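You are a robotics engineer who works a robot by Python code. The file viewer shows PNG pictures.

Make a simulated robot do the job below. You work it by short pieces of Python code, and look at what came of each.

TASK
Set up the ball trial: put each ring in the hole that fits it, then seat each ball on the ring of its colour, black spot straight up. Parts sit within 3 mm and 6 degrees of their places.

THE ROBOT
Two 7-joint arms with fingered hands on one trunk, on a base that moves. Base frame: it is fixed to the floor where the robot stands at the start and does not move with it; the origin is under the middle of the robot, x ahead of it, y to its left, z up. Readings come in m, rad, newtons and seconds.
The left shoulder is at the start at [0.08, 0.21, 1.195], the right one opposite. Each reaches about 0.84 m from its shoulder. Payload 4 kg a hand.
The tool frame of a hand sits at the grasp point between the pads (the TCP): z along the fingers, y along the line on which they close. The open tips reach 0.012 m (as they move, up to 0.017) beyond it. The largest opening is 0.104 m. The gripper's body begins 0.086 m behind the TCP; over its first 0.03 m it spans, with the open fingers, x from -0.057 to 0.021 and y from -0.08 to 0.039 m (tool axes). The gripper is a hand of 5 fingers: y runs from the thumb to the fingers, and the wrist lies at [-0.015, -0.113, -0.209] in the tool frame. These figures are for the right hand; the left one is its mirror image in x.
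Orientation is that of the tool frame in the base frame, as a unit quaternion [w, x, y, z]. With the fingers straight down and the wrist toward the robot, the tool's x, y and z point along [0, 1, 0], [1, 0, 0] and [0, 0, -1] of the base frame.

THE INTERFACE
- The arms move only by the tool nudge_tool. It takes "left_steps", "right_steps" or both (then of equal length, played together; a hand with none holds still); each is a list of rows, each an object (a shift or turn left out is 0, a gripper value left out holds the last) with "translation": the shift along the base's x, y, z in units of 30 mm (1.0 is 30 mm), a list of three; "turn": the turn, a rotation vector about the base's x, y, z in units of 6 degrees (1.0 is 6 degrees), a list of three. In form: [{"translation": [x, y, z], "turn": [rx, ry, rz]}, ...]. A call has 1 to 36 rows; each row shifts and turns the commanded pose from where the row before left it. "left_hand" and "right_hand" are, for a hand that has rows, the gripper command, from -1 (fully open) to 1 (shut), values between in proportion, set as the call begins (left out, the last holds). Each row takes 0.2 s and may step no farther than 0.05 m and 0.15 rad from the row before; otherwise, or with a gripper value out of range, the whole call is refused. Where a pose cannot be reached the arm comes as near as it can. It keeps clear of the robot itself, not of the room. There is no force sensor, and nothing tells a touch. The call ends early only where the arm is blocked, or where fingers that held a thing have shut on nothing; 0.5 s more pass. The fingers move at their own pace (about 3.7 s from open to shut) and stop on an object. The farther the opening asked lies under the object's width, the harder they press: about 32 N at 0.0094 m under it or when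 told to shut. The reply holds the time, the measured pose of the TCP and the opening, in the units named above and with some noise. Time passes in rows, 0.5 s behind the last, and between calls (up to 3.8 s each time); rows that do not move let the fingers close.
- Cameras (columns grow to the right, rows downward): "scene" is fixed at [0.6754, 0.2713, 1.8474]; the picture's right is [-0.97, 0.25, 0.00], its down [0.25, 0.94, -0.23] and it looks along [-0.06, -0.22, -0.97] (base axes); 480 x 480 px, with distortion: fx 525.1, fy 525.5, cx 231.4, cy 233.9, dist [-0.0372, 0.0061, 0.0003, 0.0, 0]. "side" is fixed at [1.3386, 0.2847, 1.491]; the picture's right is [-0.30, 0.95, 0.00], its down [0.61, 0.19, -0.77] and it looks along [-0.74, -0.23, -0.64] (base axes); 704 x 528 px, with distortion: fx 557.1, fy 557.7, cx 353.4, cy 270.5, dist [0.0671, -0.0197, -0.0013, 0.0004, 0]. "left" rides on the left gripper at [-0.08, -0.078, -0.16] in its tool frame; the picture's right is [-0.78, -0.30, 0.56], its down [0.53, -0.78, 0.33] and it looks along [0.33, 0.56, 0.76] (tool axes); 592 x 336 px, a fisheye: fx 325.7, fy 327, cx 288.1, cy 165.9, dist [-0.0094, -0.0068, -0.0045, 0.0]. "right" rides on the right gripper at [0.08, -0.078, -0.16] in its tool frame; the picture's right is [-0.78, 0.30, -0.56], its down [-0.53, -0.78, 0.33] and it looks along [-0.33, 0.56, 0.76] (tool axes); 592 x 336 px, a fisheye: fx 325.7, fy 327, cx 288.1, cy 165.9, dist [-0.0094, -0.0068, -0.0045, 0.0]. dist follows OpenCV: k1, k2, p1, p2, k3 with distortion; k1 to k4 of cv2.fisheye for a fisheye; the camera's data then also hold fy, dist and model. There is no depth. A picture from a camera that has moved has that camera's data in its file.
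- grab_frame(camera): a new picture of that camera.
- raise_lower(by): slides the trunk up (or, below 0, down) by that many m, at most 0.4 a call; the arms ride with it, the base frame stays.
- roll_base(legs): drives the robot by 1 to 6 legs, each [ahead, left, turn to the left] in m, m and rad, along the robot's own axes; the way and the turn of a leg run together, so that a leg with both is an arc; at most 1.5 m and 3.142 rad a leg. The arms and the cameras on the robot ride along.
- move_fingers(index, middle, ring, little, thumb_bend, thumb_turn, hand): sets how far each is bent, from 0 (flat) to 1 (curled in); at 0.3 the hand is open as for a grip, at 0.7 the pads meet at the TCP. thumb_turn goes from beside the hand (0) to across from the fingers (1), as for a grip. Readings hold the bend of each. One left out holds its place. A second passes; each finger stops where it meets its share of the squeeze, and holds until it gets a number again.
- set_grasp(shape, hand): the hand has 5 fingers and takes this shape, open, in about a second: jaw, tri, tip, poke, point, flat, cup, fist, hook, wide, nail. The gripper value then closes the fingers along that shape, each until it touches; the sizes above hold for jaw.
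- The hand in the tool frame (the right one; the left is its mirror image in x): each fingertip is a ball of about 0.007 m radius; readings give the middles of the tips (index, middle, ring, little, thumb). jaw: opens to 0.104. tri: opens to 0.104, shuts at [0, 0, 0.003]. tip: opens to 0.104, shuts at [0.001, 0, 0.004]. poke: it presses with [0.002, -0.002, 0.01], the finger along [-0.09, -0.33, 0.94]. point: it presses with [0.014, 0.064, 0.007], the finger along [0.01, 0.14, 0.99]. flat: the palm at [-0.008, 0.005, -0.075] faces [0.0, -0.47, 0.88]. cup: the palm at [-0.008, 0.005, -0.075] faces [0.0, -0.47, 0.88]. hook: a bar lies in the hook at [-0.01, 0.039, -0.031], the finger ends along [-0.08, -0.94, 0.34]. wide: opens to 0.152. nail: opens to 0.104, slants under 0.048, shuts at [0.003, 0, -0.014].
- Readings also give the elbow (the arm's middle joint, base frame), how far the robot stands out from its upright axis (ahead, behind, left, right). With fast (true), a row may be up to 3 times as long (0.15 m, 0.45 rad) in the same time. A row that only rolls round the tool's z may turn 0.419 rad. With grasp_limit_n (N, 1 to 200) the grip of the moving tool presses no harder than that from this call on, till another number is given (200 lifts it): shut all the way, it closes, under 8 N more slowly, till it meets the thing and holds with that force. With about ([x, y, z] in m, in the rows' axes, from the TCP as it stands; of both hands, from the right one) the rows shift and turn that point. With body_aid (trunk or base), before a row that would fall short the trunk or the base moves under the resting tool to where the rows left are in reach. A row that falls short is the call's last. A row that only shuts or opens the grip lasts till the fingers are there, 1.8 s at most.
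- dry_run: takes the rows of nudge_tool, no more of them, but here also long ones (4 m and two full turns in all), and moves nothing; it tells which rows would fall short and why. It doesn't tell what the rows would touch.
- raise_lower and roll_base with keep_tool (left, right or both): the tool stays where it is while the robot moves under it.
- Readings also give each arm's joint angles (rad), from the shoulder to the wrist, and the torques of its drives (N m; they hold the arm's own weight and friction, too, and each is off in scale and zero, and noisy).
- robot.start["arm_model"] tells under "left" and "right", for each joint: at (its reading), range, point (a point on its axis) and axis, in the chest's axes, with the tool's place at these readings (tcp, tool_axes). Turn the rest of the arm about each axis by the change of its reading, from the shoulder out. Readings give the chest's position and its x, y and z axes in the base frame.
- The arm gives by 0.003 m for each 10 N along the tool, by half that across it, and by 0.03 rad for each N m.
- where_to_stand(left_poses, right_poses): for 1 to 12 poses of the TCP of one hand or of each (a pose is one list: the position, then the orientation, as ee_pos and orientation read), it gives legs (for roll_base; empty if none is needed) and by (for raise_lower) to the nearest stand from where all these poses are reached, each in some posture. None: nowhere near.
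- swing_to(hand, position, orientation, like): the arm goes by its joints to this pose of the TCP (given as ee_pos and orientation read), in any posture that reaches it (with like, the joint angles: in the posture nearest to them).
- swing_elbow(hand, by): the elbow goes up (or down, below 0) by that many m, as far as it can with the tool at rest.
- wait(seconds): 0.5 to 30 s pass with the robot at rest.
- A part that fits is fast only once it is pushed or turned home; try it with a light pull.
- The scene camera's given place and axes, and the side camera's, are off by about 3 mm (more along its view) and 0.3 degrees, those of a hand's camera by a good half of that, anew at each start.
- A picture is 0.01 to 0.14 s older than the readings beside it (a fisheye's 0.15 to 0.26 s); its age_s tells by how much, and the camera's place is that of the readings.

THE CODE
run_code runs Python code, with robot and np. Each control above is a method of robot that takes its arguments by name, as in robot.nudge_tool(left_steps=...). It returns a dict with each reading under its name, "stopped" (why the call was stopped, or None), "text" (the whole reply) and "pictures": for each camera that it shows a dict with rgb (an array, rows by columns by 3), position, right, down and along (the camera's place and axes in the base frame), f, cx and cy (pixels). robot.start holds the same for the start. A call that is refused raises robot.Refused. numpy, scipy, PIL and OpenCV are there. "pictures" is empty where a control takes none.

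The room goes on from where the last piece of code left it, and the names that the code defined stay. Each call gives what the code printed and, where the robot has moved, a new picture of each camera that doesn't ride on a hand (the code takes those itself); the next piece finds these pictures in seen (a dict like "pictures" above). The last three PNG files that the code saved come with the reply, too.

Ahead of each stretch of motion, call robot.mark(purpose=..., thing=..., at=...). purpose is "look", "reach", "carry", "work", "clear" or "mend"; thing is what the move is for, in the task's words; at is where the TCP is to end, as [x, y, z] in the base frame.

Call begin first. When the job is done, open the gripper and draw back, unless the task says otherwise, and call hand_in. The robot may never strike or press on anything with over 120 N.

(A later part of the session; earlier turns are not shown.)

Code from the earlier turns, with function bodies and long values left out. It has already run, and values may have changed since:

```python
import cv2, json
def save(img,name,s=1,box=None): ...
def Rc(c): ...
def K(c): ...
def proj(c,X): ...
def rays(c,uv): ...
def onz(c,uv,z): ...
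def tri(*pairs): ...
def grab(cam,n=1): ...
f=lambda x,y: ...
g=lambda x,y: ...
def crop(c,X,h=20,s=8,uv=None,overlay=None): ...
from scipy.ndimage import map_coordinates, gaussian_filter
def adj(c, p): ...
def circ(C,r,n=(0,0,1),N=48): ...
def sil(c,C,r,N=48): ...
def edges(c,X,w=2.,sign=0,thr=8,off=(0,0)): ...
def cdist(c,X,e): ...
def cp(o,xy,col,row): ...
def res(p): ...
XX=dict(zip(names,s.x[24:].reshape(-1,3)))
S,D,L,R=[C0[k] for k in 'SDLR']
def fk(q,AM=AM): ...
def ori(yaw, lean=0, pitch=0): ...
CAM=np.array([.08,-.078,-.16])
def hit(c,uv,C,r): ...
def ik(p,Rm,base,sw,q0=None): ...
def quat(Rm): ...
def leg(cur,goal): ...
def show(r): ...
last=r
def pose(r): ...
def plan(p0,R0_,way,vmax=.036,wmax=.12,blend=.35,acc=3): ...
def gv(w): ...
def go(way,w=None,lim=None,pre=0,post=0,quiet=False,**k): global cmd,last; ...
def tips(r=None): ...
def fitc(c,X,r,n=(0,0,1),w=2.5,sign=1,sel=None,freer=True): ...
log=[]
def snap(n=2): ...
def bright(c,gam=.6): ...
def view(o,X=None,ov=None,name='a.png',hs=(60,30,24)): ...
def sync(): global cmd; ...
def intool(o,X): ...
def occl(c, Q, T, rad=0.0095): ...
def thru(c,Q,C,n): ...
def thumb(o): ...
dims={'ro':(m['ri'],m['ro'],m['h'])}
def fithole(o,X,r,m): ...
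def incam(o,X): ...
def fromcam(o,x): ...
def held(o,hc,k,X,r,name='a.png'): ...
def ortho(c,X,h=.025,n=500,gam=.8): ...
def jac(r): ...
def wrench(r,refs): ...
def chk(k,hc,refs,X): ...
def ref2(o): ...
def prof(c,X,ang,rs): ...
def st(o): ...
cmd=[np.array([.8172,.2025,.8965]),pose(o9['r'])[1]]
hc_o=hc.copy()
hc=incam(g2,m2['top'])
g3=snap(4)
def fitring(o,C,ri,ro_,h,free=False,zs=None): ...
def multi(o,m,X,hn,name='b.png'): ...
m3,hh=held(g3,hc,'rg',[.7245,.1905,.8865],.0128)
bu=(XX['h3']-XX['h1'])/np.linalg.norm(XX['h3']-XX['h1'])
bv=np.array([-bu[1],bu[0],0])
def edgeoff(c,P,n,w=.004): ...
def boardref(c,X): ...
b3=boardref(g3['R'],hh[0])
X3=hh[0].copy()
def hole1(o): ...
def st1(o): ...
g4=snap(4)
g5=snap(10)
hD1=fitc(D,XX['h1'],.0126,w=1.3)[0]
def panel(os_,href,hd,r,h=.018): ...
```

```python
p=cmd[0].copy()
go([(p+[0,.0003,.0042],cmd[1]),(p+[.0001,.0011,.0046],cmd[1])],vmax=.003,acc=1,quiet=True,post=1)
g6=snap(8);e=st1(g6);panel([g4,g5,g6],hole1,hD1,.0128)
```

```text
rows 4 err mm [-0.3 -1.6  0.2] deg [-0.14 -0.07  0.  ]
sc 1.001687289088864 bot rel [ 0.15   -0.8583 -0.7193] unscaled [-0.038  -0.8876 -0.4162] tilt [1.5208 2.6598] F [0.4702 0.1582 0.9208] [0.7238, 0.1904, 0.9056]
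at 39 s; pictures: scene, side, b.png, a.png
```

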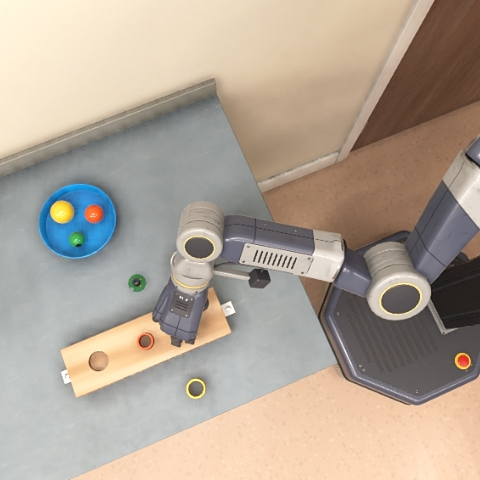

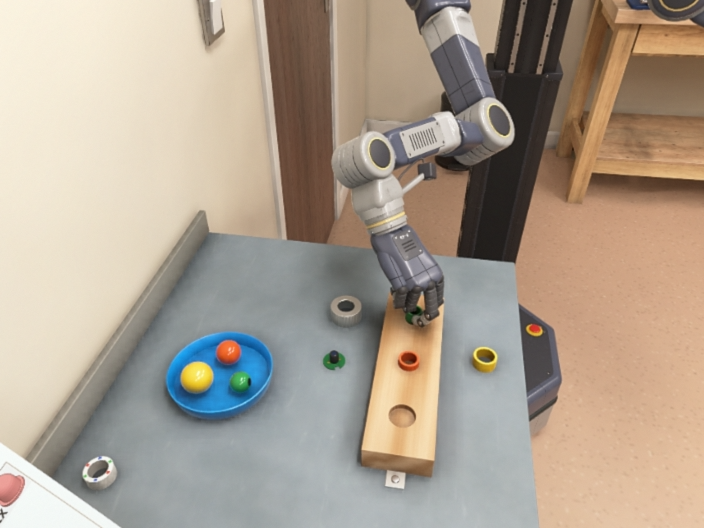

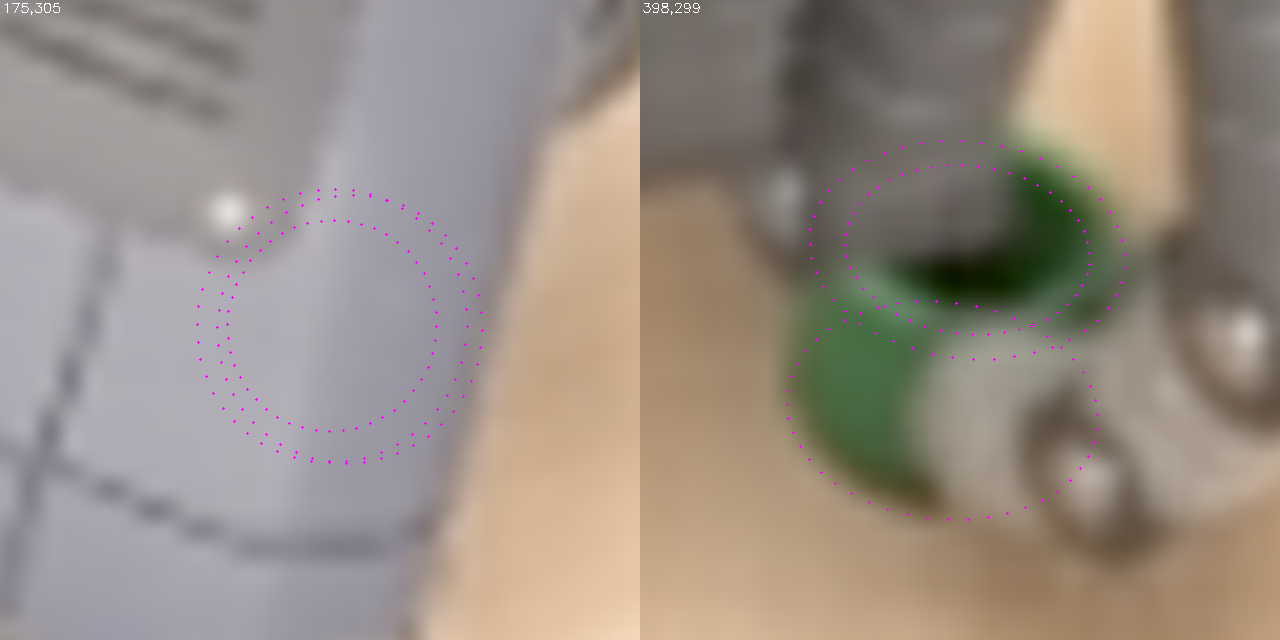

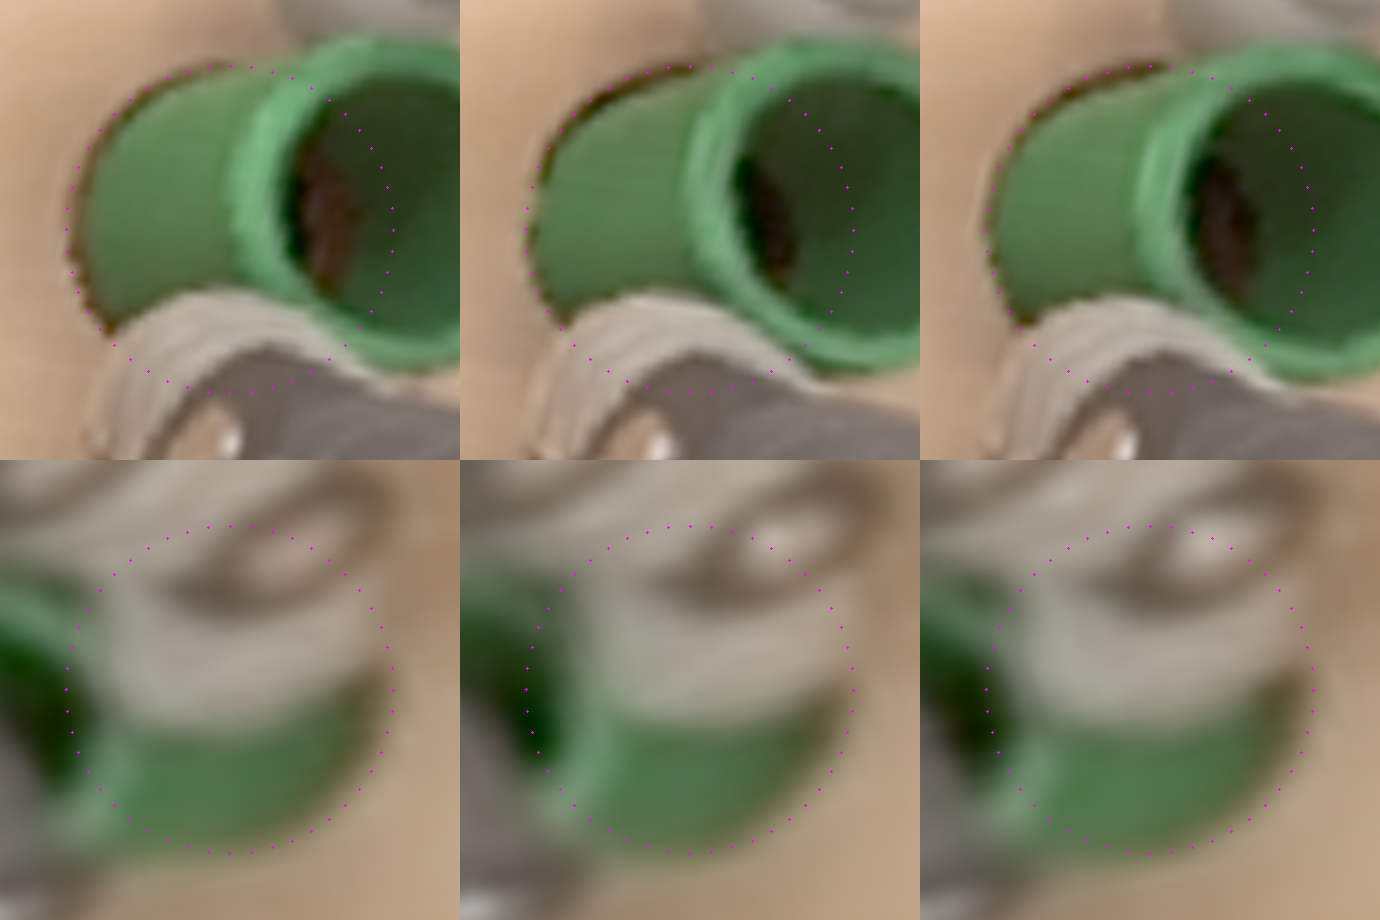

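```python
p=cmd[0].copy()
go([(p+[.0003,.0012,-.0004],cmd[1]),(p+[.0003,.0015,-.003],cmd[1])],vmax=.0008,acc=1,quiet=True,post=1)
g7=snap(8);e=st1(g7);panel([g5,g6,g7],hole1,hD1,.0128)
```

```text
rows 7 err mm [-0.5 -1.7 -0.5] deg [-0.14 -0.07  0.  ]
sc 1.001687289088864 bot rel [ 0.9236  0.3873 -3.9964] unscaled [ 0.7373  0.3619 -3.6985] tilt [1.5576 3.0064] F [-0.7733 -0.7307  0.9161] [0.7239, 0.1918, 0.9019]
at 41 s; pictures: scene, side, b.png, a.png
```

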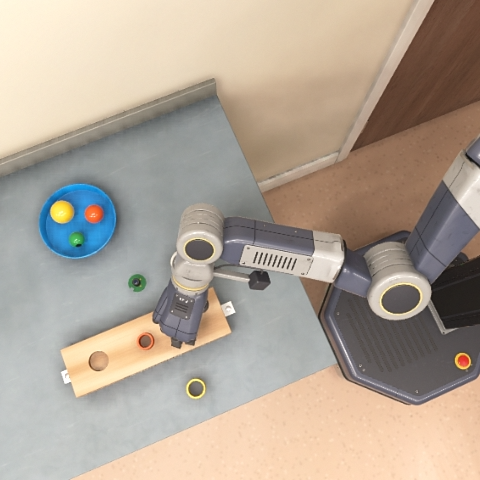

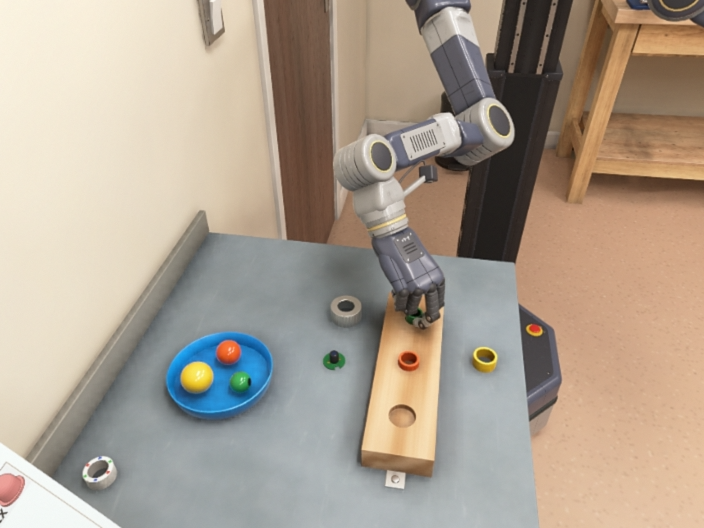

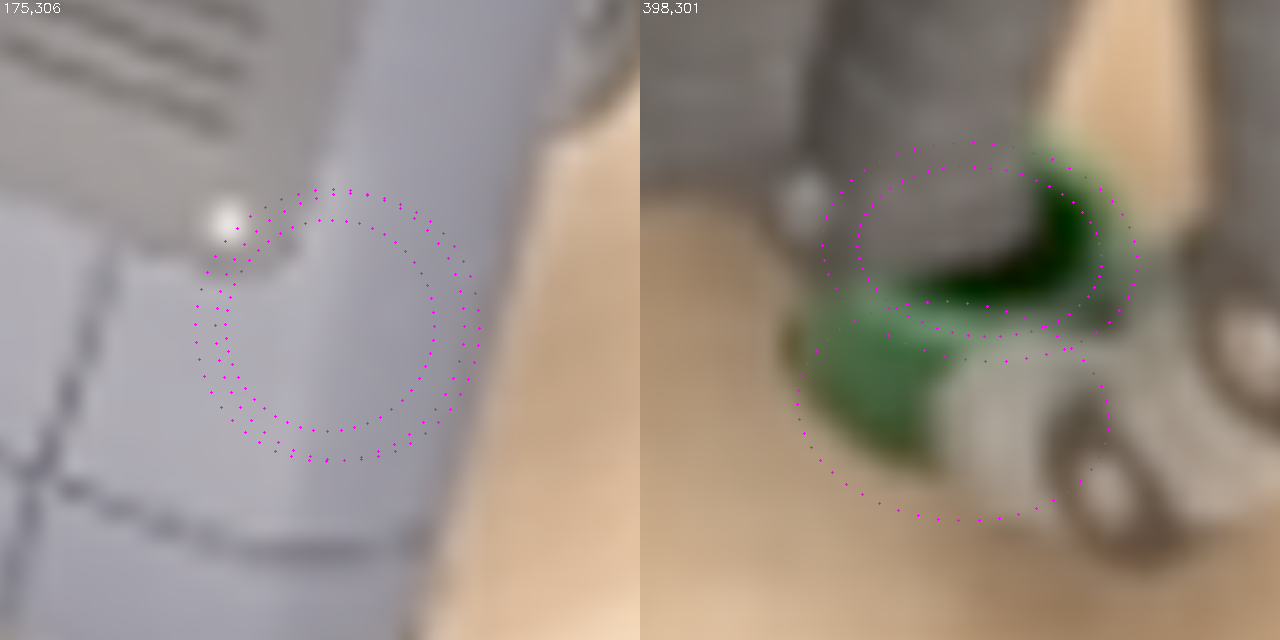

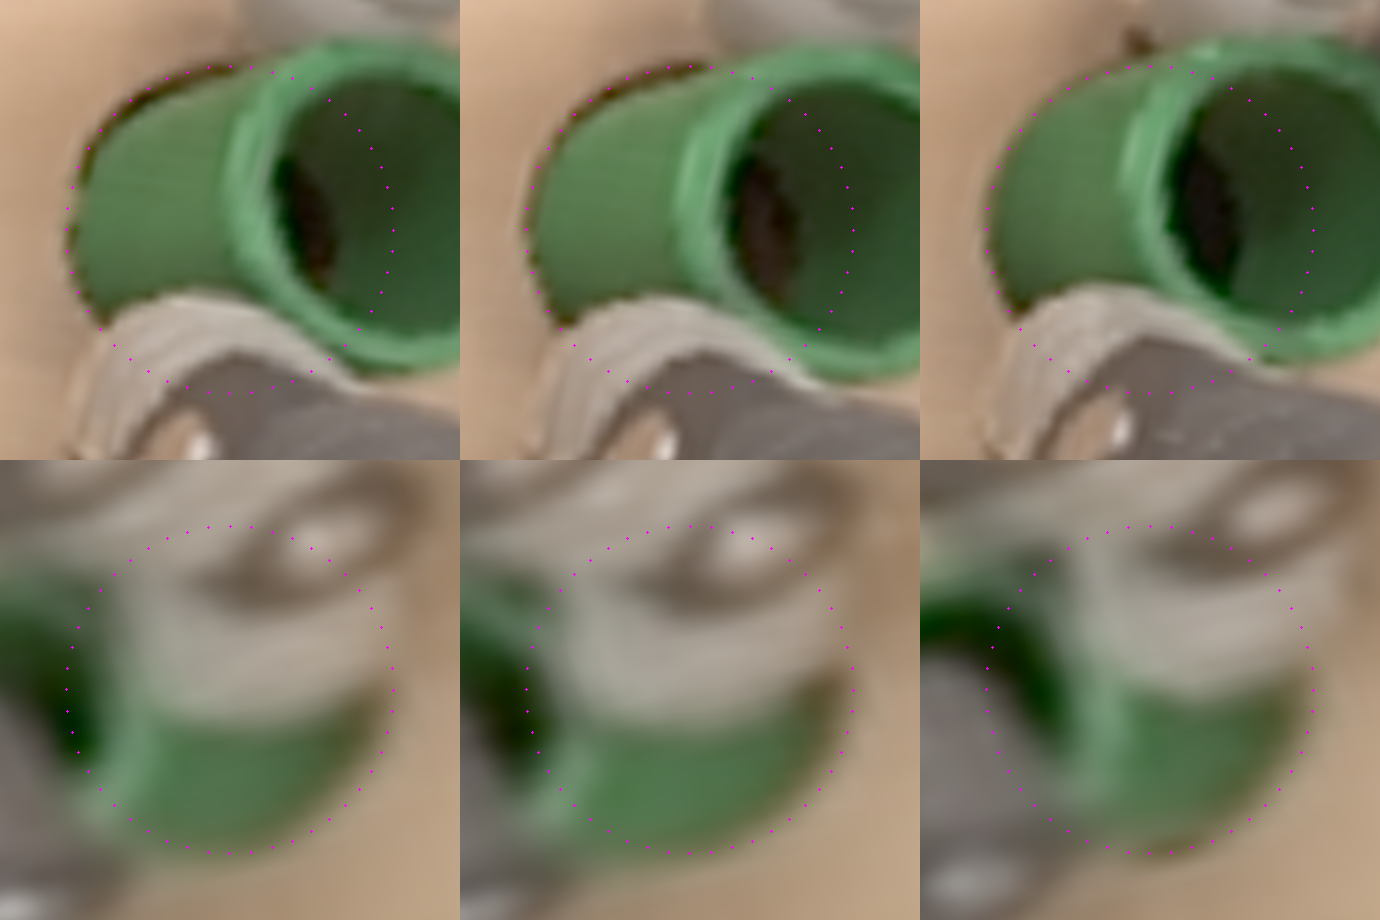

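```python
robot.mark(purpose='clear',thing='green ring',at=[.724,.192,.94])
go([(cmd[0]+[0,-.0003,-.0008],cmd[1])],w=.052,vmax=.003,acc=1,post=4,quiet=True)
g8=snap(4);X,sc=hole1(g8);t=fitc(g8['R'],X+[0,0,.010],.0092,w=3);print((t[0]-X)*1e3,t[1:],last['right_gripper_width'])
view(g8,[.725,.191,.892],name='b.png',hs=(60,20,16))
```

```text
rows 5 err mm [-1.9 -2.2 -1.6] deg [-0.14 -0.07  0.  ]
[ 0.0921  0.6061 10.    ] (np.float64(0.009545097866169567), 48, 0.23) 0.0525
at 43 s; pictures: scene, side, b.png
```

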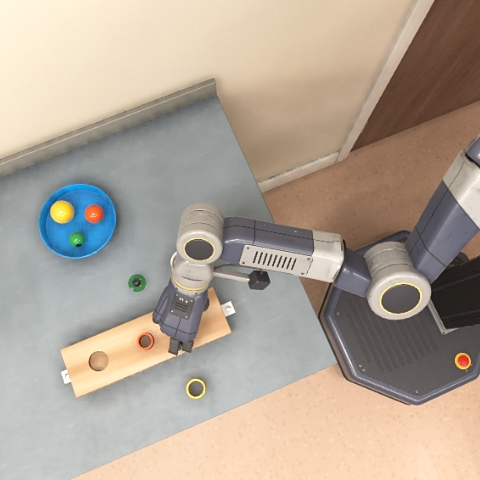

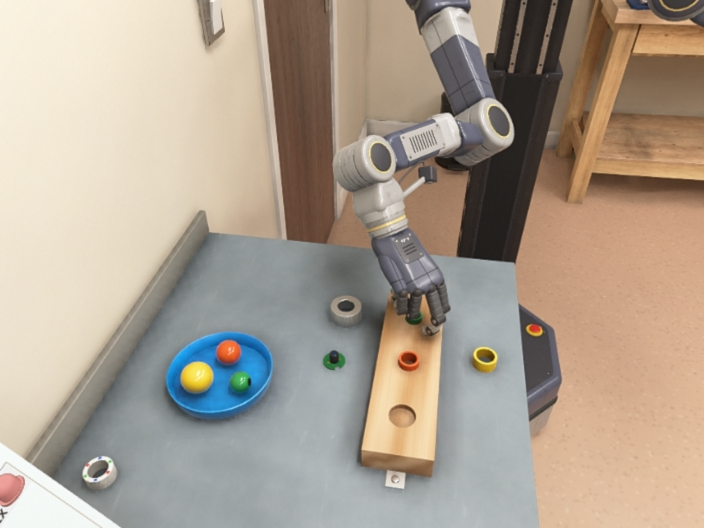

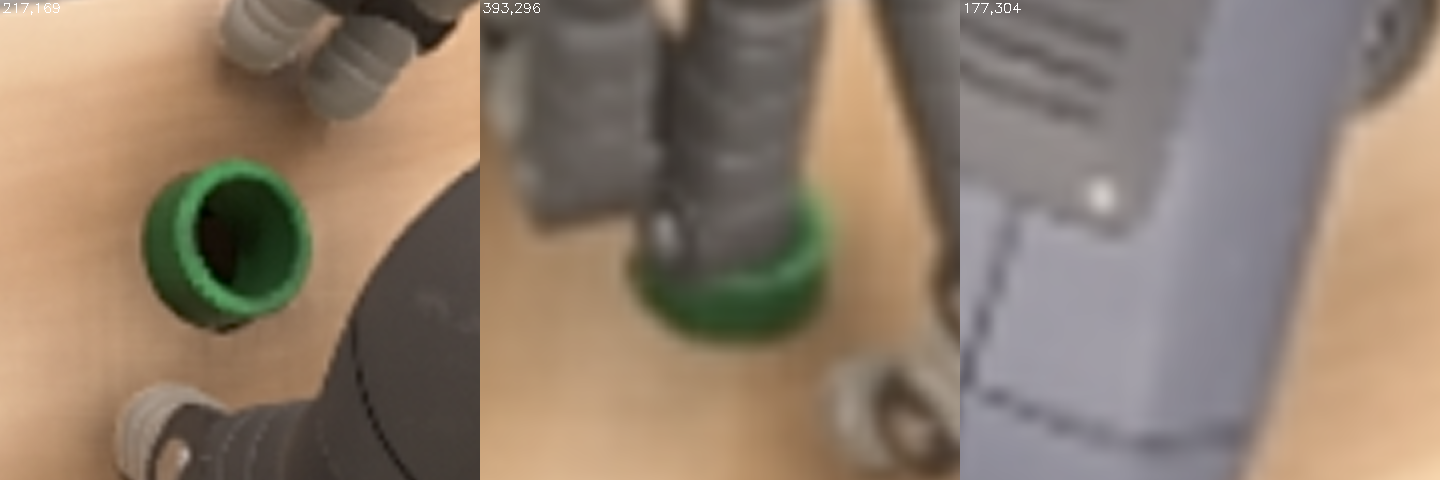

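```python
robot.mark(purpose='reach',thing='yellow ring',at=[.748,.305,.868])
sync();Y0=np.array([.749,.3045,.897])
way=[(cmd[0]+[0,0,.04],ori(55)),(Y0+[0,0,.035],ori(45)),(Y0,ori(45))]
go(way,vmax=.028,blend=.5,post=1)
o=snap();X=XX['ry']+[-.0015,-.002,0];t=fitc(o['R'],X,.0136,w=4);print(t,fitc(o['D'],XX['h1']+[0,0,.010],.009,w=1.5)[0]-hD1)
view(o,X,ov=[circ(t[0],t[1])]);print(t[0]-fromcam(o,hc_o))
```

```text
rows 11 err mm [3.7 2.  1.2] deg [-0.13 -0.32  0.18]
stopped None t 45.9
  right_ee_pos [0.7527, 0.3065, 0.8982]
  right_orientation [0.003, 0.381, 0.924, 0.0]
  right_gripper_width 0.0525
  right_bend [0.5, 0.5, 0.95, 0.96, 0.5, 1.0]
  right_fingertips [[0.0094, 0.0329, 0.0037], [-0.0082, 0.0342, 0.0033], [-0.0247, -0.0069, -0.0556], [-0.036, -0.0074, -0.0617], [-0.0007, -0.0336, 0.0017]]
  right_joint angles [-0.607, 0.955, 1.033, 1.066, -0.264, -1.253, -0.958]
  right_joint torques [-0.74, 12.99, -2.8, 4.24, 0.7, 0.34, 0.02]
  right_elbow [0.3841, 0.2584, 1.0692]
  robot x, y, heading [0.1112, 0.2775, 0.142]
  chest position [0.1133, 0.2828, 1.2494]
(array([0.7499, 0.3057, 0.8676]), np.float64(0.01369620988145912), 48, 0.24) [-0.0005 -0.      0.01  ]
[-0.001  -0.0012 -0.0309]
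at 46 s; pictures: scene, side, a.png
```

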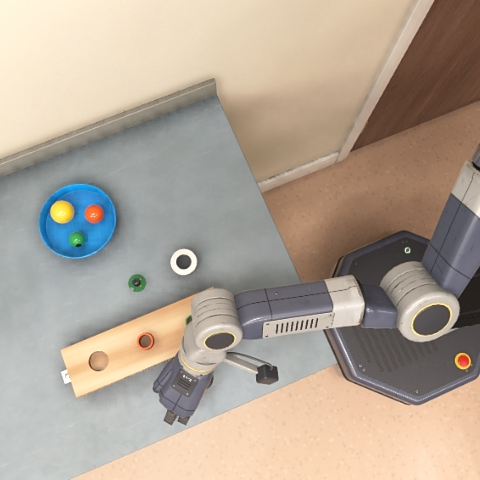

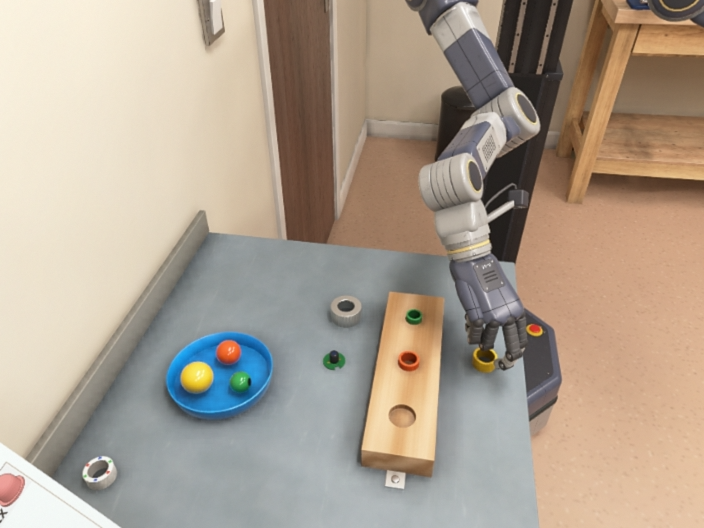

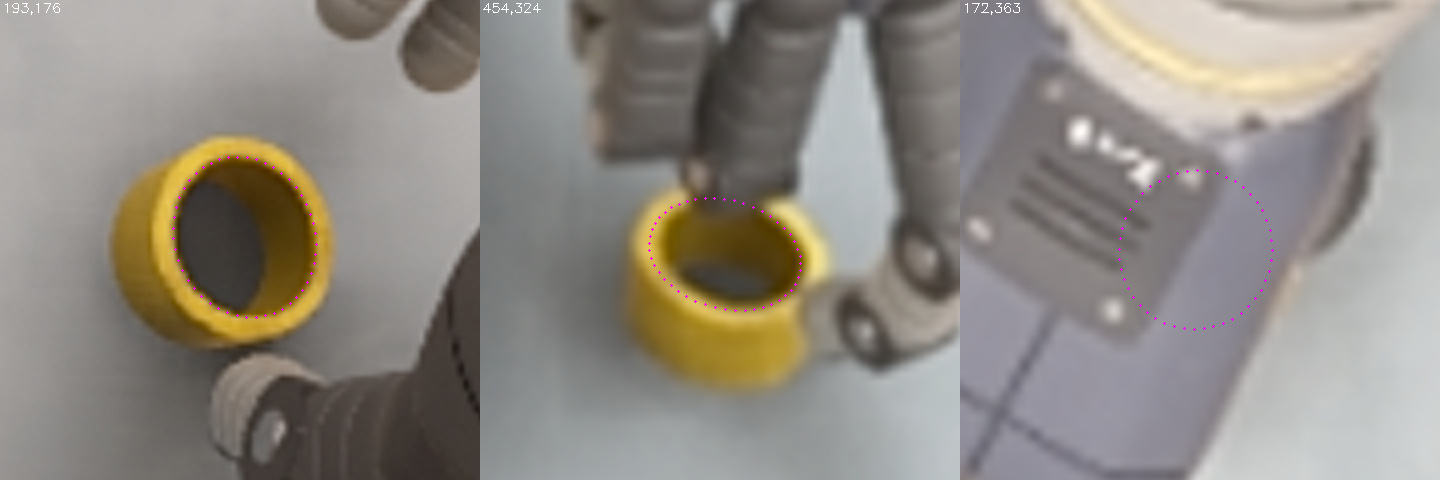

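```python
sync();go([(cmd[0]+[-.0016,-.0010,-.0303],ori(45))],vmax=.015,acc=2,quiet=True,post=1);print(last['right_ee_pos'])
y1=snap();m,Qs=fitring(y1,fitc(y1['R'],t[0],.0137,w=3)[0],.0137,.0169,.0178,free=True);print(m,(incam(y1,m['top'])-hc_o)*1e3);dims['ry']=(m['ri'],m['ro'],m['h'])
go([],w=0,lim=12,post=1)
y2=snap();m2,_=fitring(y2,fitc(y2['R'],m['top'],.0137,w=3)[0],*dims['ry']);print(m2);hc=incam(y2,m2['top'])
view(y1);view(y2,name='b.png')
```

```text
rows 6 err mm [ 0.  -1.6 -0.8] deg [ 0.13  0.32 -0.03]
[0.7511, 0.3039, 0.8671]
{'top': array([0.746 , 0.3055, 0.8676]), 'bot': array([0.746 , 0.3055, 0.85  ]), 'tilt': array([0., 0.]), 'ri': np.float64(0.01331970880892557), 'ro': np.float64(0.016819535940656327), 'h': np.float64(0.017609754653156746), 'n': [68, 32, 33, 27], 'res': 0.18} [-1.8121 -0.02   -2.0299]
rows 1 err mm [ 0.  -1.6 -0.5] deg [-0.02  0.26  0.08]
stopped None t 49.1
  right_ee_pos [0.7511, 0.3039, 0.8674]
  right_orientation [-0.002, 0.382, 0.924, -0.001]
  right_gripper_width 0.0302
  right_bend [0.6, 0.61, 0.99, 1.0, 0.58, 1.0]
  right_fingertips [[0.0079, 0.0215, 0.0035], [-0.009, 0.0183, 0.0033], [-0.025, -0.007, -0.0614], [-0.0361, -0.0075, -0.0673], [-0.0003, -0.0229, 0.0024]]
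  right_joint angles [-0.59, 0.918, 1.04, 1.007, -0.234, -1.19, -0.972]
  right_joint torques [-1.02, 12.51, -2.55, 4.63, 0.76, 0.45, -0.01]
  right_elbow [0.3816, 0.2541, 1.0606]
  robot x, y, heading [0.1112, 0.2775, 0.142]
  chest position [0.1133, 0.2828, 1.2494]
{'top': array([0.7468, 0.3063, 0.8676]), 'bot': array([0.747 , 0.3058, 0.85  ]), 'tilt': array([-0.5984,  1.4543]), 'ri': np.float64(0.01331970880892557), 'ro': np.float64(0.016819535940656327), 'h': np.float64(0.017609754653156746), 'n': [52, 33, 25, 25], 'res': 0.28}
at 49 s; pictures: scene, side, a.png, b.png
```

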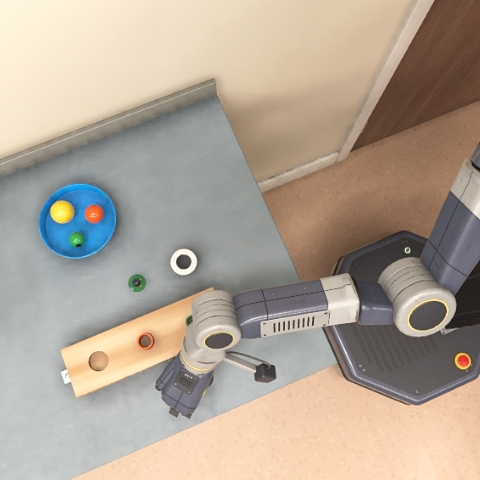

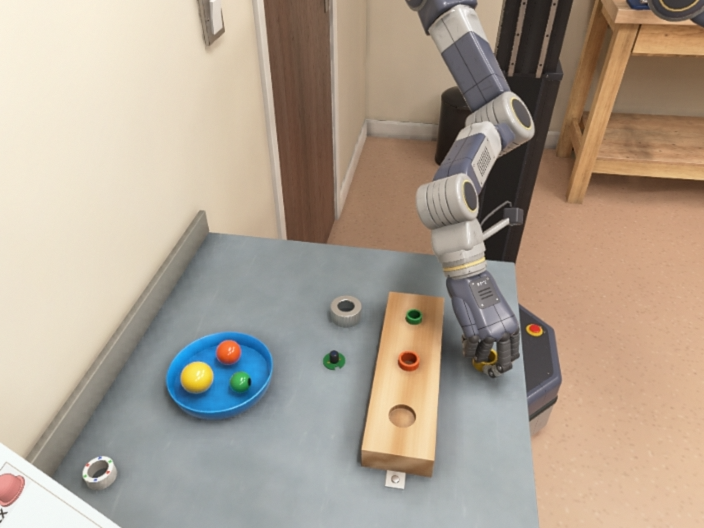

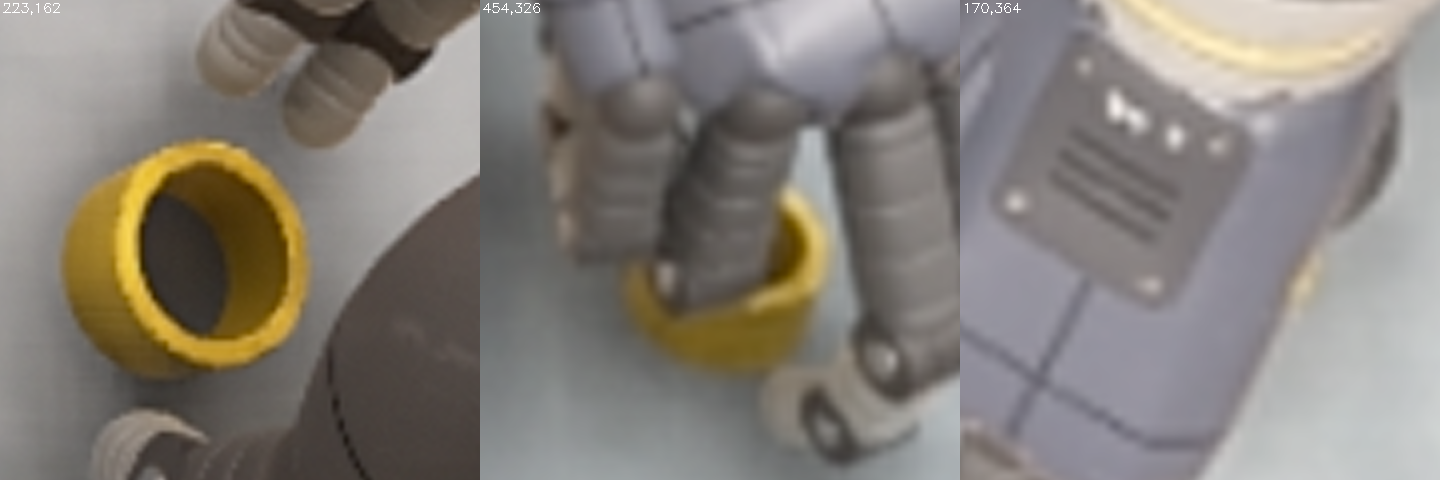

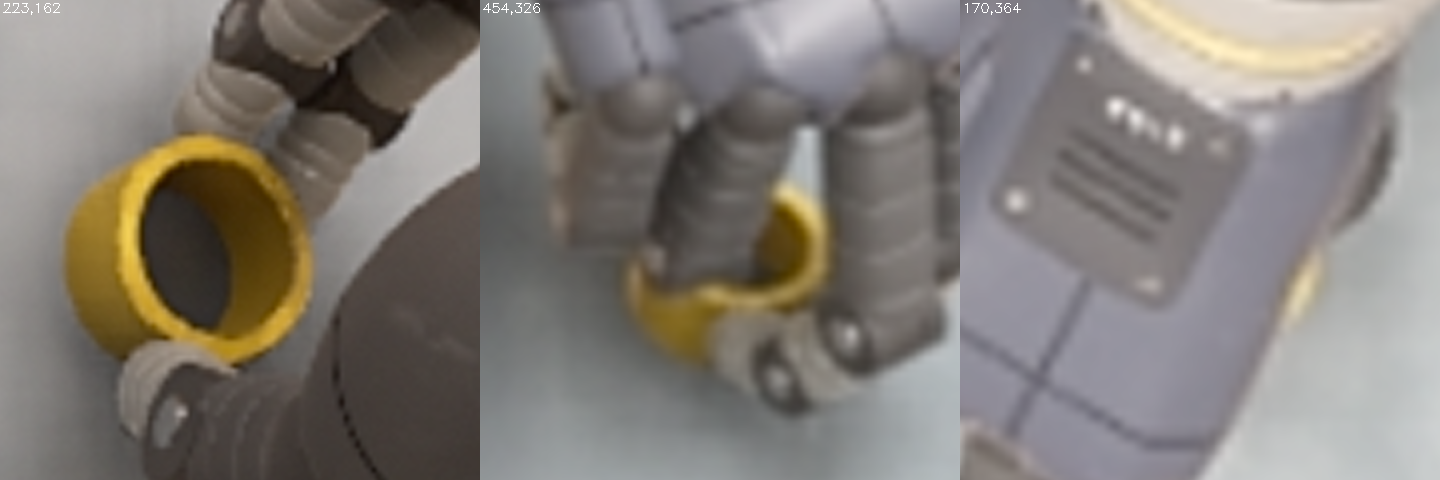

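```python
seen_t=set();U=[]
for o in log:
    if o['r']['time'] in seen_t: continue
    seen_t.add(o['r']['time']);p,Rm=pose(o['r']);r=o['r'];A=np.array(r['chest axes']).T;pf,Rf,_=fk(np.array(r['right_joint angles']))
    U.append(np.r_[Rm.T@(o['Rraw']['position']-p)-CAM,np.array(r['chest position'])+A@pf-p]*1e3)
print(np.round(U,1))
robot.mark(purpose='carry',thing='yellow ring',at=[.904,.216,.901])
sync();go([(cmd[0]+[.004,-.012,.075],cmd[1])],vmax=.028,acc=2,quiet=True)
last=robot.roll_base(legs=[leg(np.array(last['robot x, y, heading']),[.215,.235,np.radians(13)])]);show(last);sync()
o=snap(2)
for n,z in (('h1',.01),('h2',.01),('h3',0)):
    t=fitc(o['R'],XX[n]+[-.002,-.002,z],{'h1':.0092,'h2':.0112,'h3':.0178}[n],w=5);print(n,(t[0]-XX[n])*1e3,t[1:])
save(o['R']['rgb'],'a.png',2)
```

```text
[[ 0.1 -1.2 -1.5 -2.  -0.4  1.7]
 [ 0.5 -1.  -1.5 -2.1 -1.1  1.4]
 [ 1.   0.3 -0.4 -1.4 -1.9  2.8]
 [ 1.4  0.1  1.  -1.7 -1.9  0.8]
 [-1.3  0.3 -0.8 -2.3 -1.4  3.3]
 [-1.2 -0.6 -0.9 -2.9 -1.7  3. ]
 [-0.1 -0.4 -1.2 -1.5 -1.2  2.9]
 [-0.1 -0.5  0.2 -2.5 -1.3  0.6]
 [-0.8 -0.7 -0.5 -2.  -1.1  1.6]
 [-0.8  0.3  0.2 -2.3 -1.9  0.9]
 [-0.3 -0.6 -1.8 -1.5 -2.   3.6]
 [ 1.3 -0.8  1.  -1.8 -2.1  1.6]
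 [ 0.3  0.9 -0.4 -1.3 -0.2  1.1]
 [ 1.7  1.3 -0.1 -3.   0.6 -0.3]
 [ 1.6  1.5 -0.2 -3.   0.8 -0.6]
 [-0.1  0.3 -1.1 -2.1 -0.8  2.2]
 [ 0.2 -0.4  1.2 -1.9 -1.2  1.4]
 [ 0.7 -0.   0.1 -2.8 -0.7  0.6]
 [ 1.2 -1.1  0.3 -3.4 -2.8  0.4]
 [ 0.6  0.3 -0.3 -2.9 -1.3  0.8]
 [-0.5  1.5  0.9 -1.3 -0.5  1.5]
 [ 0.5 -1.3 -0.1 -4.3 -3.4  0.9]
 [ 2.1 -1.   0.3 -3.8 -1.   2.1]
 [ 1.9 -1.1  0.3 -4.1 -1.3  1.5]]
rows 5 err mm [-1.8 -0.2  1.8] deg [0. 0. 0.]
stopped None t 52.3
  right_ee_pos [0.8552, 0.3022, 0.9426]
  right_orientation [-0.001, 0.343, 0.939, -0.002]
  right_gripper_width 0.0277
  right_bend [0.59, 0.61, 1.0, 1.0, 0.58, 1.0]
  right_fingertips [[0.0084, 0.0204, 0.0039], [-0.0088, 0.0189, 0.004], [-0.0247, -0.0059, -0.0658], [-0.0367, -0.0058, -0.0706], [0.0004, -0.0219, 0.0019]]
  right_joint angles [-0.585, 1.021, 1.007, 1.134, -0.298, -1.384, -0.955]
  right_joint torques [-1.55, 12.59, -2.82, 4.51, 0.83, 0.35, 0.02]
  right_elbow [0.4999, 0.2411, 1.0838]
  robot x, y, heading [0.2128, 0.2395, 0.226]
  chest position [0.219, 0.2404, 1.2505]
h1 [-2. -2. 10.] (np.float64(0.0092), 0, 0.0)
h2 [-2. -2. 10.] (np.float64(0.0112), 0, 0.0)
h3 [-2.3744 -1.3228  0.    ] (np.float64(0.017958795800371005), 26, 0.18)
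at 52 s; pictures: scene, side, a.png
```

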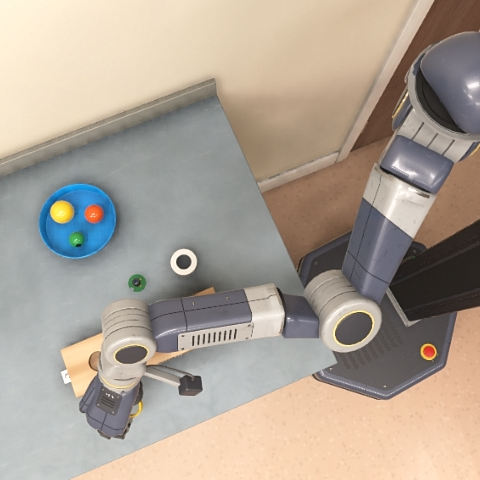

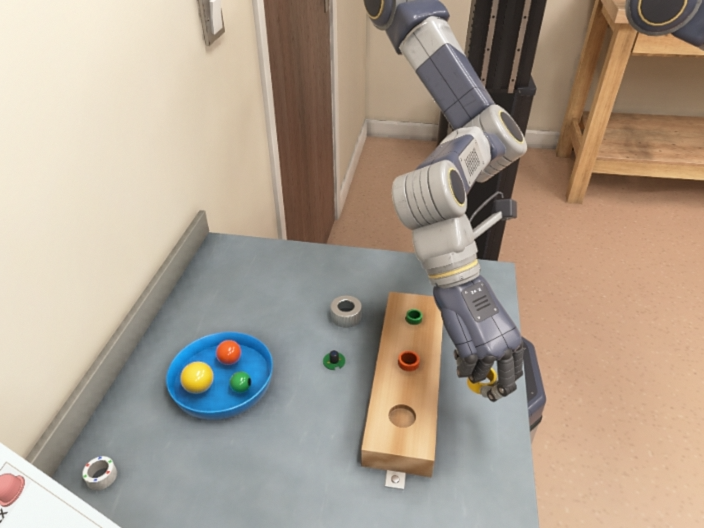

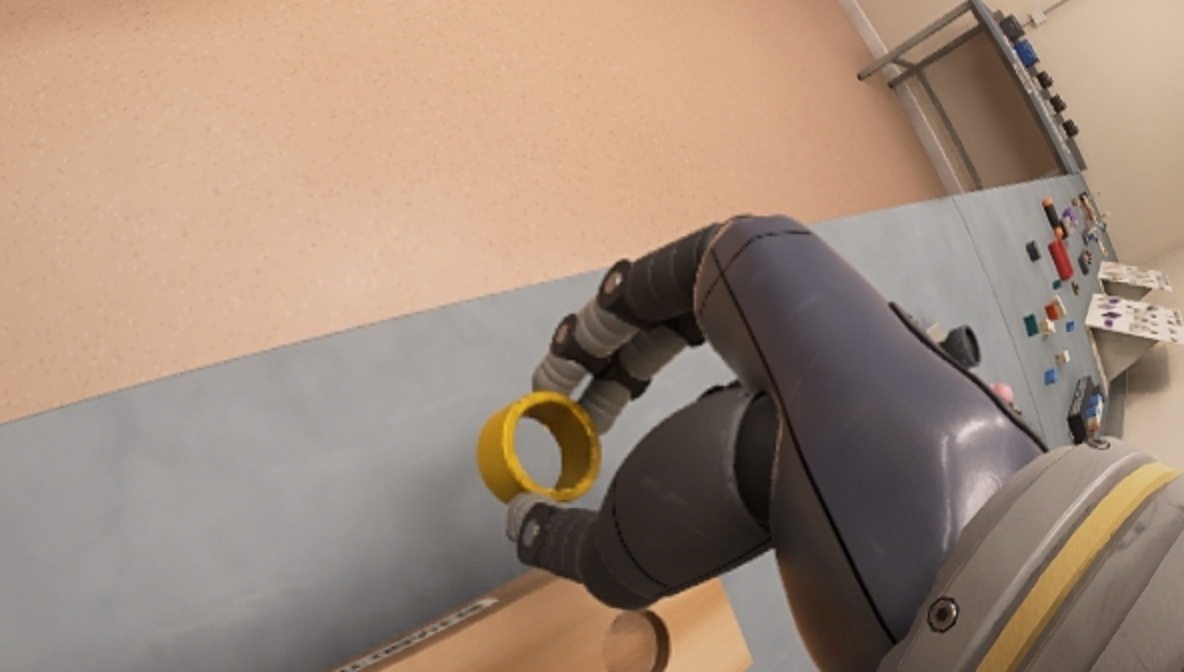

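```python
Rh=ori(55);off=np.array([.0035,-.0005,.0175])
H=np.array([.9022,.2155,.8865+.007])-Rh@off
way=[(H+[-.003,.005,.022],Rh),(H,Rh)]
print(robot.dry_run(right_steps=plan(*cmd,way)[0])['text'])
go(way,vmax=.024,blend=.7,post=1)
y3=snap(6)
hcy=incam(y3,fitc(y3['R'],fromcam(y3,hc),.0133,w=3)[0])
m3,hh=held(y3,hcy,'ry',[.9022,.2155,.8865],.0178);multi(y3,m3,hh[0],'h3')
save(y3['R']['rgb'],'c.png',2)
```

```text
every row is in reach
right fingertips at the last pose, as now bent (base frame): [[0.909, 0.236, 0.908], [0.923, 0.224, 0.908], [0.922, 0.195, 0.977], [0.931, 0.187, 0.983], [0.892, 0.195, 0.91]]
rows 9 err mm [-2.2 -0.   0.8] deg [ 0.14  0.07 -0.02]
stopped None t 54.2
  right_ee_pos [0.9032, 0.2139, 0.9118]
  right_orientation [-0.001, 0.301, 0.954, 0.001]
  right_gripper_width 0.0277
  right_bend [0.59, 0.61, 1.0, 1.0, 0.58, 1.0]
  right_fingertips [[0.0084, 0.0204, 0.0039], [-0.0088, 0.0189, 0.004], [-0.0247, -0.0059, -0.0658], [-0.0367, -0.0058, -0.0706], [-0.001, -0.0214, 0.0012]]
  right_joint angles [-0.267, 1.068, 1.009, 0.869, -0.23, -1.374, -1.22]
  right_joint torques [-1.39, 13.63, -2.26, 4.44, 0.94, 0.27, -0.05]
  right_elbow [0.5603, 0.1885, 1.0977]
  robot x, y, heading [0.2126, 0.2395, 0.226]
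  chest position [0.2188, 0.2404, 1.2504]
{'top': array([0.901 , 0.2145, 0.913 ]), 'bot': array([0.9012, 0.2135, 0.8954]), 'tilt': array([-0.7538,  3.3147]), 'n': [59, 34, 21, 21], 'res': 0.37} slip [-0.14  0.15  0.  ]
hole (array([0.9029, 0.2133, 0.8865]), np.float64(0.018436512074624732), 19, 0.15) hole-bottom mm [ 1.67 -0.21 -8.92]
at 54 s; pictures: scene, side, a.png, b.png, c.png
```

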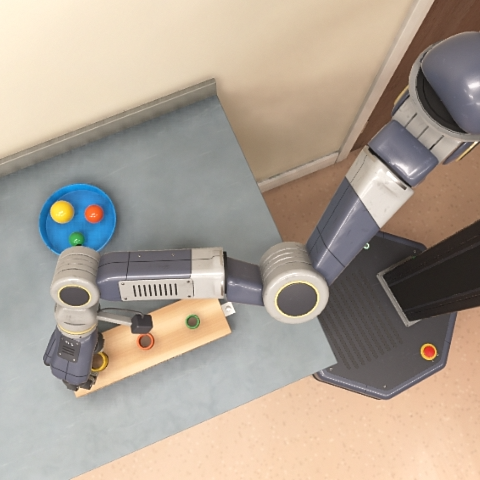

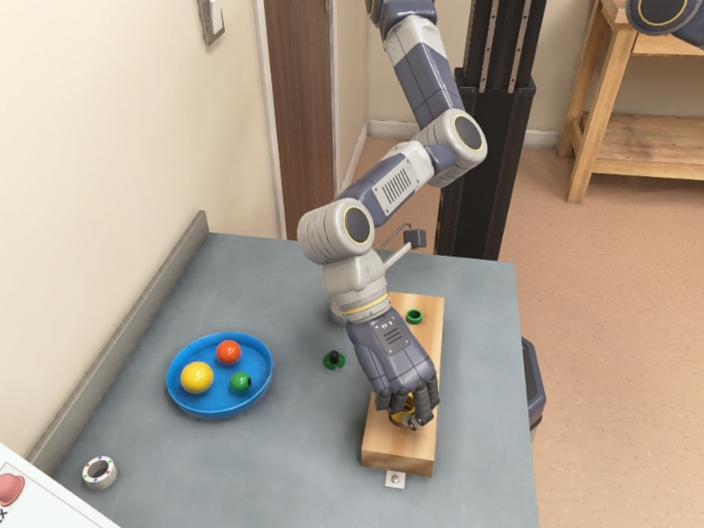

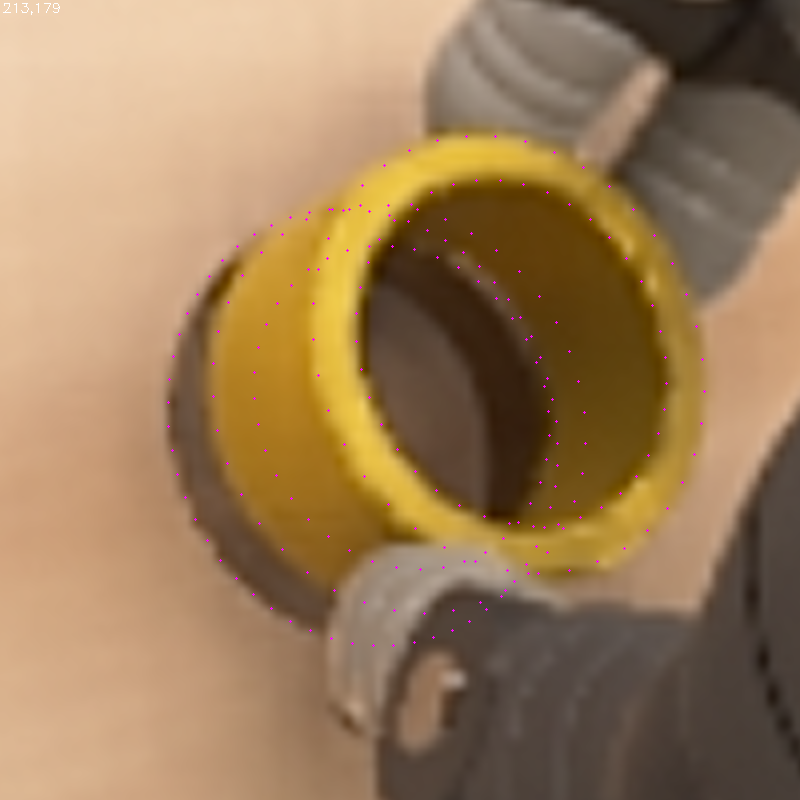

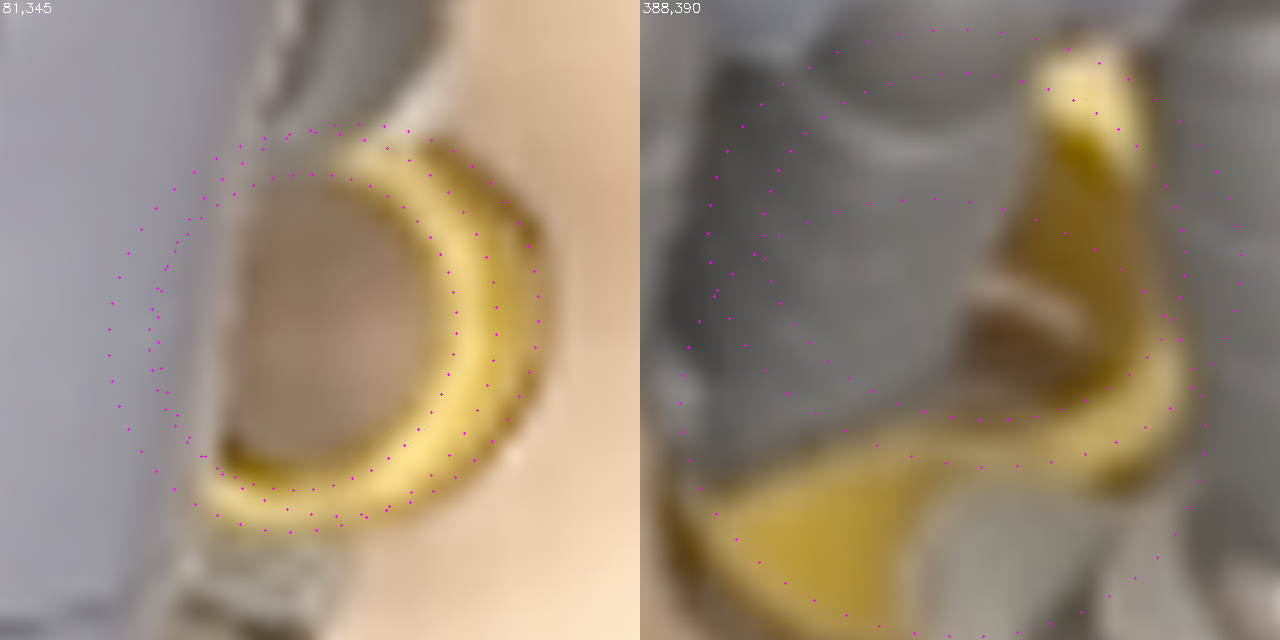

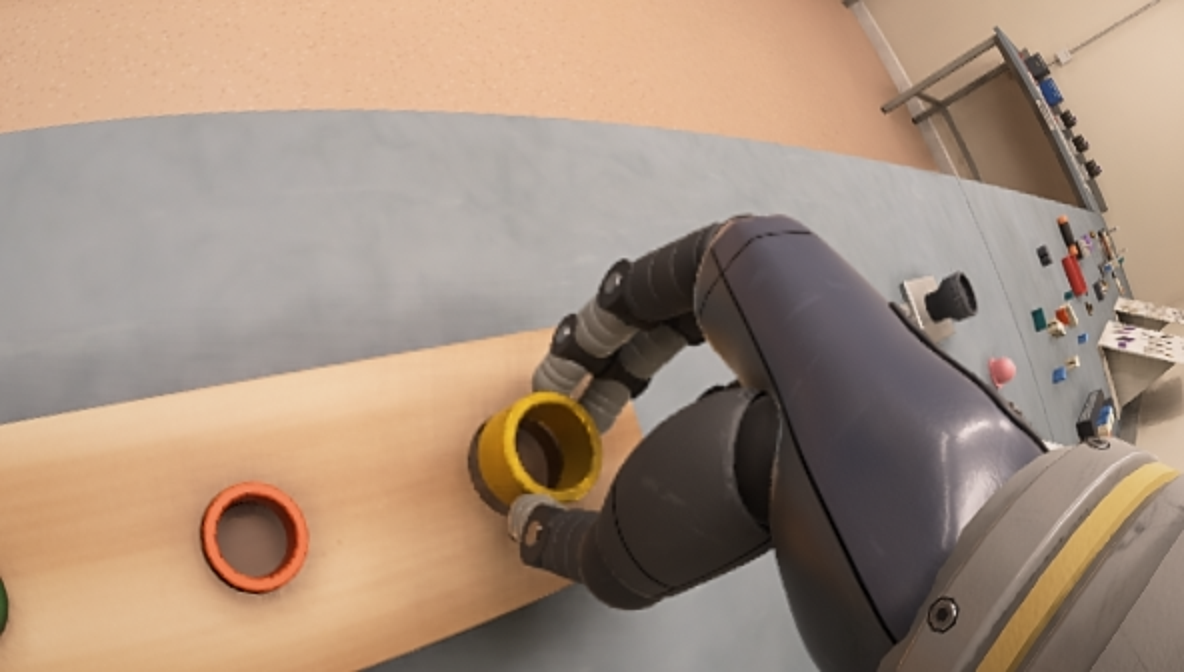

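```python
c=y3['R']
for s_ in (1,.99,.98,.97):
    m,Qs=fitring(y3,fromcam(y3,hcy*s_),*dims['ry']);print(s_,m['bot'],m['tilt'],m['res'])
def near(o,X,r):
    c=o['R'];d=c['position']-X;d[2]=0;d/=np.linalg.norm(d)
    return fitc(c,X,r,w=2,sel=lambda q:(q@d>.35*r)&~occl(c,q+X,thumb(o)),freer=False)
hh=near(y3,np.array([.9022,.2135,.8865]),.0178);print(hh)
ro3=fitc(c,XX['h2']+[-.002,-.003,.01],.0112,w=3);print(ro3,(hh[0]-ro3[0])*1e3)
hD3=fitc(D,XX['h3'],.0178,w=1.3)[0];hS3=fitc(S,XX['h3'],.0178,w=1.3)[0]
dX3=hh[0]-ro3[0]
def hole3(o): return fitc(o['R'],XX['h2']+[-.002,-.003,.01],.0112,w=3)[0]+dX3,1
sync();go([(cmd[0]+[.0011,-.0003,-.0068],cmd[1])],vmax=.004,acc=1,quiet=True,post=1);print(last['right_ee_pos'],wrench(last,[y3['r']]))
y4=snap(8);X=hole3(y4)[0];h4=near(y4,X,.0178);print(X,h4)
m,Qs=fitring(y4,fromcam(y4,hcy),*dims['ry']);print((m['bot']-h4[0])*1e3,m['tilt'],m['res']);multi(y4,m,h4[0],'h3')
panel([y3,y4],lambda o:(near(o,hole3(o)[0],.0178)[0],1),hD3,.0178,.023)
```

```text
1 [0.9012 0.2135 0.8954] [-0.7538  3.3147] 0.37
0.99 [0.9    0.2132 0.897 ] [-0.293   3.3416] 0.22
0.98 [0.8989 0.213  0.8986] [0.1118 3.4225] 0.23
0.97 [0.8978 0.2128 0.9002] [0.6673 3.5351] 0.31
(array([0.9021, 0.213 , 0.8865]), np.float64(0.017800010461226715), 16, 0.12)
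(array([0.8138, 0.2007, 0.8965]), np.float64(0.011378292451328946), 48, 0.21) [88.3623 12.3599 -9.9936]
rows 4 err mm [ 1.5  0.2 -0.1] deg [-0.11  0.03  0.11]
[0.9058, 0.2138, 0.9049] [-0.0279  0.0477 -0.0976  0.0077 -0.0433  0.0106]
[0.903  0.2155 0.8865] (array([0.9038, 0.2157, 0.8865]), np.float64(0.017799996995292194), 14, 0.1)
[-0.4872 -0.746   2.7603] [-2.042   1.1903] 0.28
at 55 s; pictures: scene, side, b.png, a.png
```

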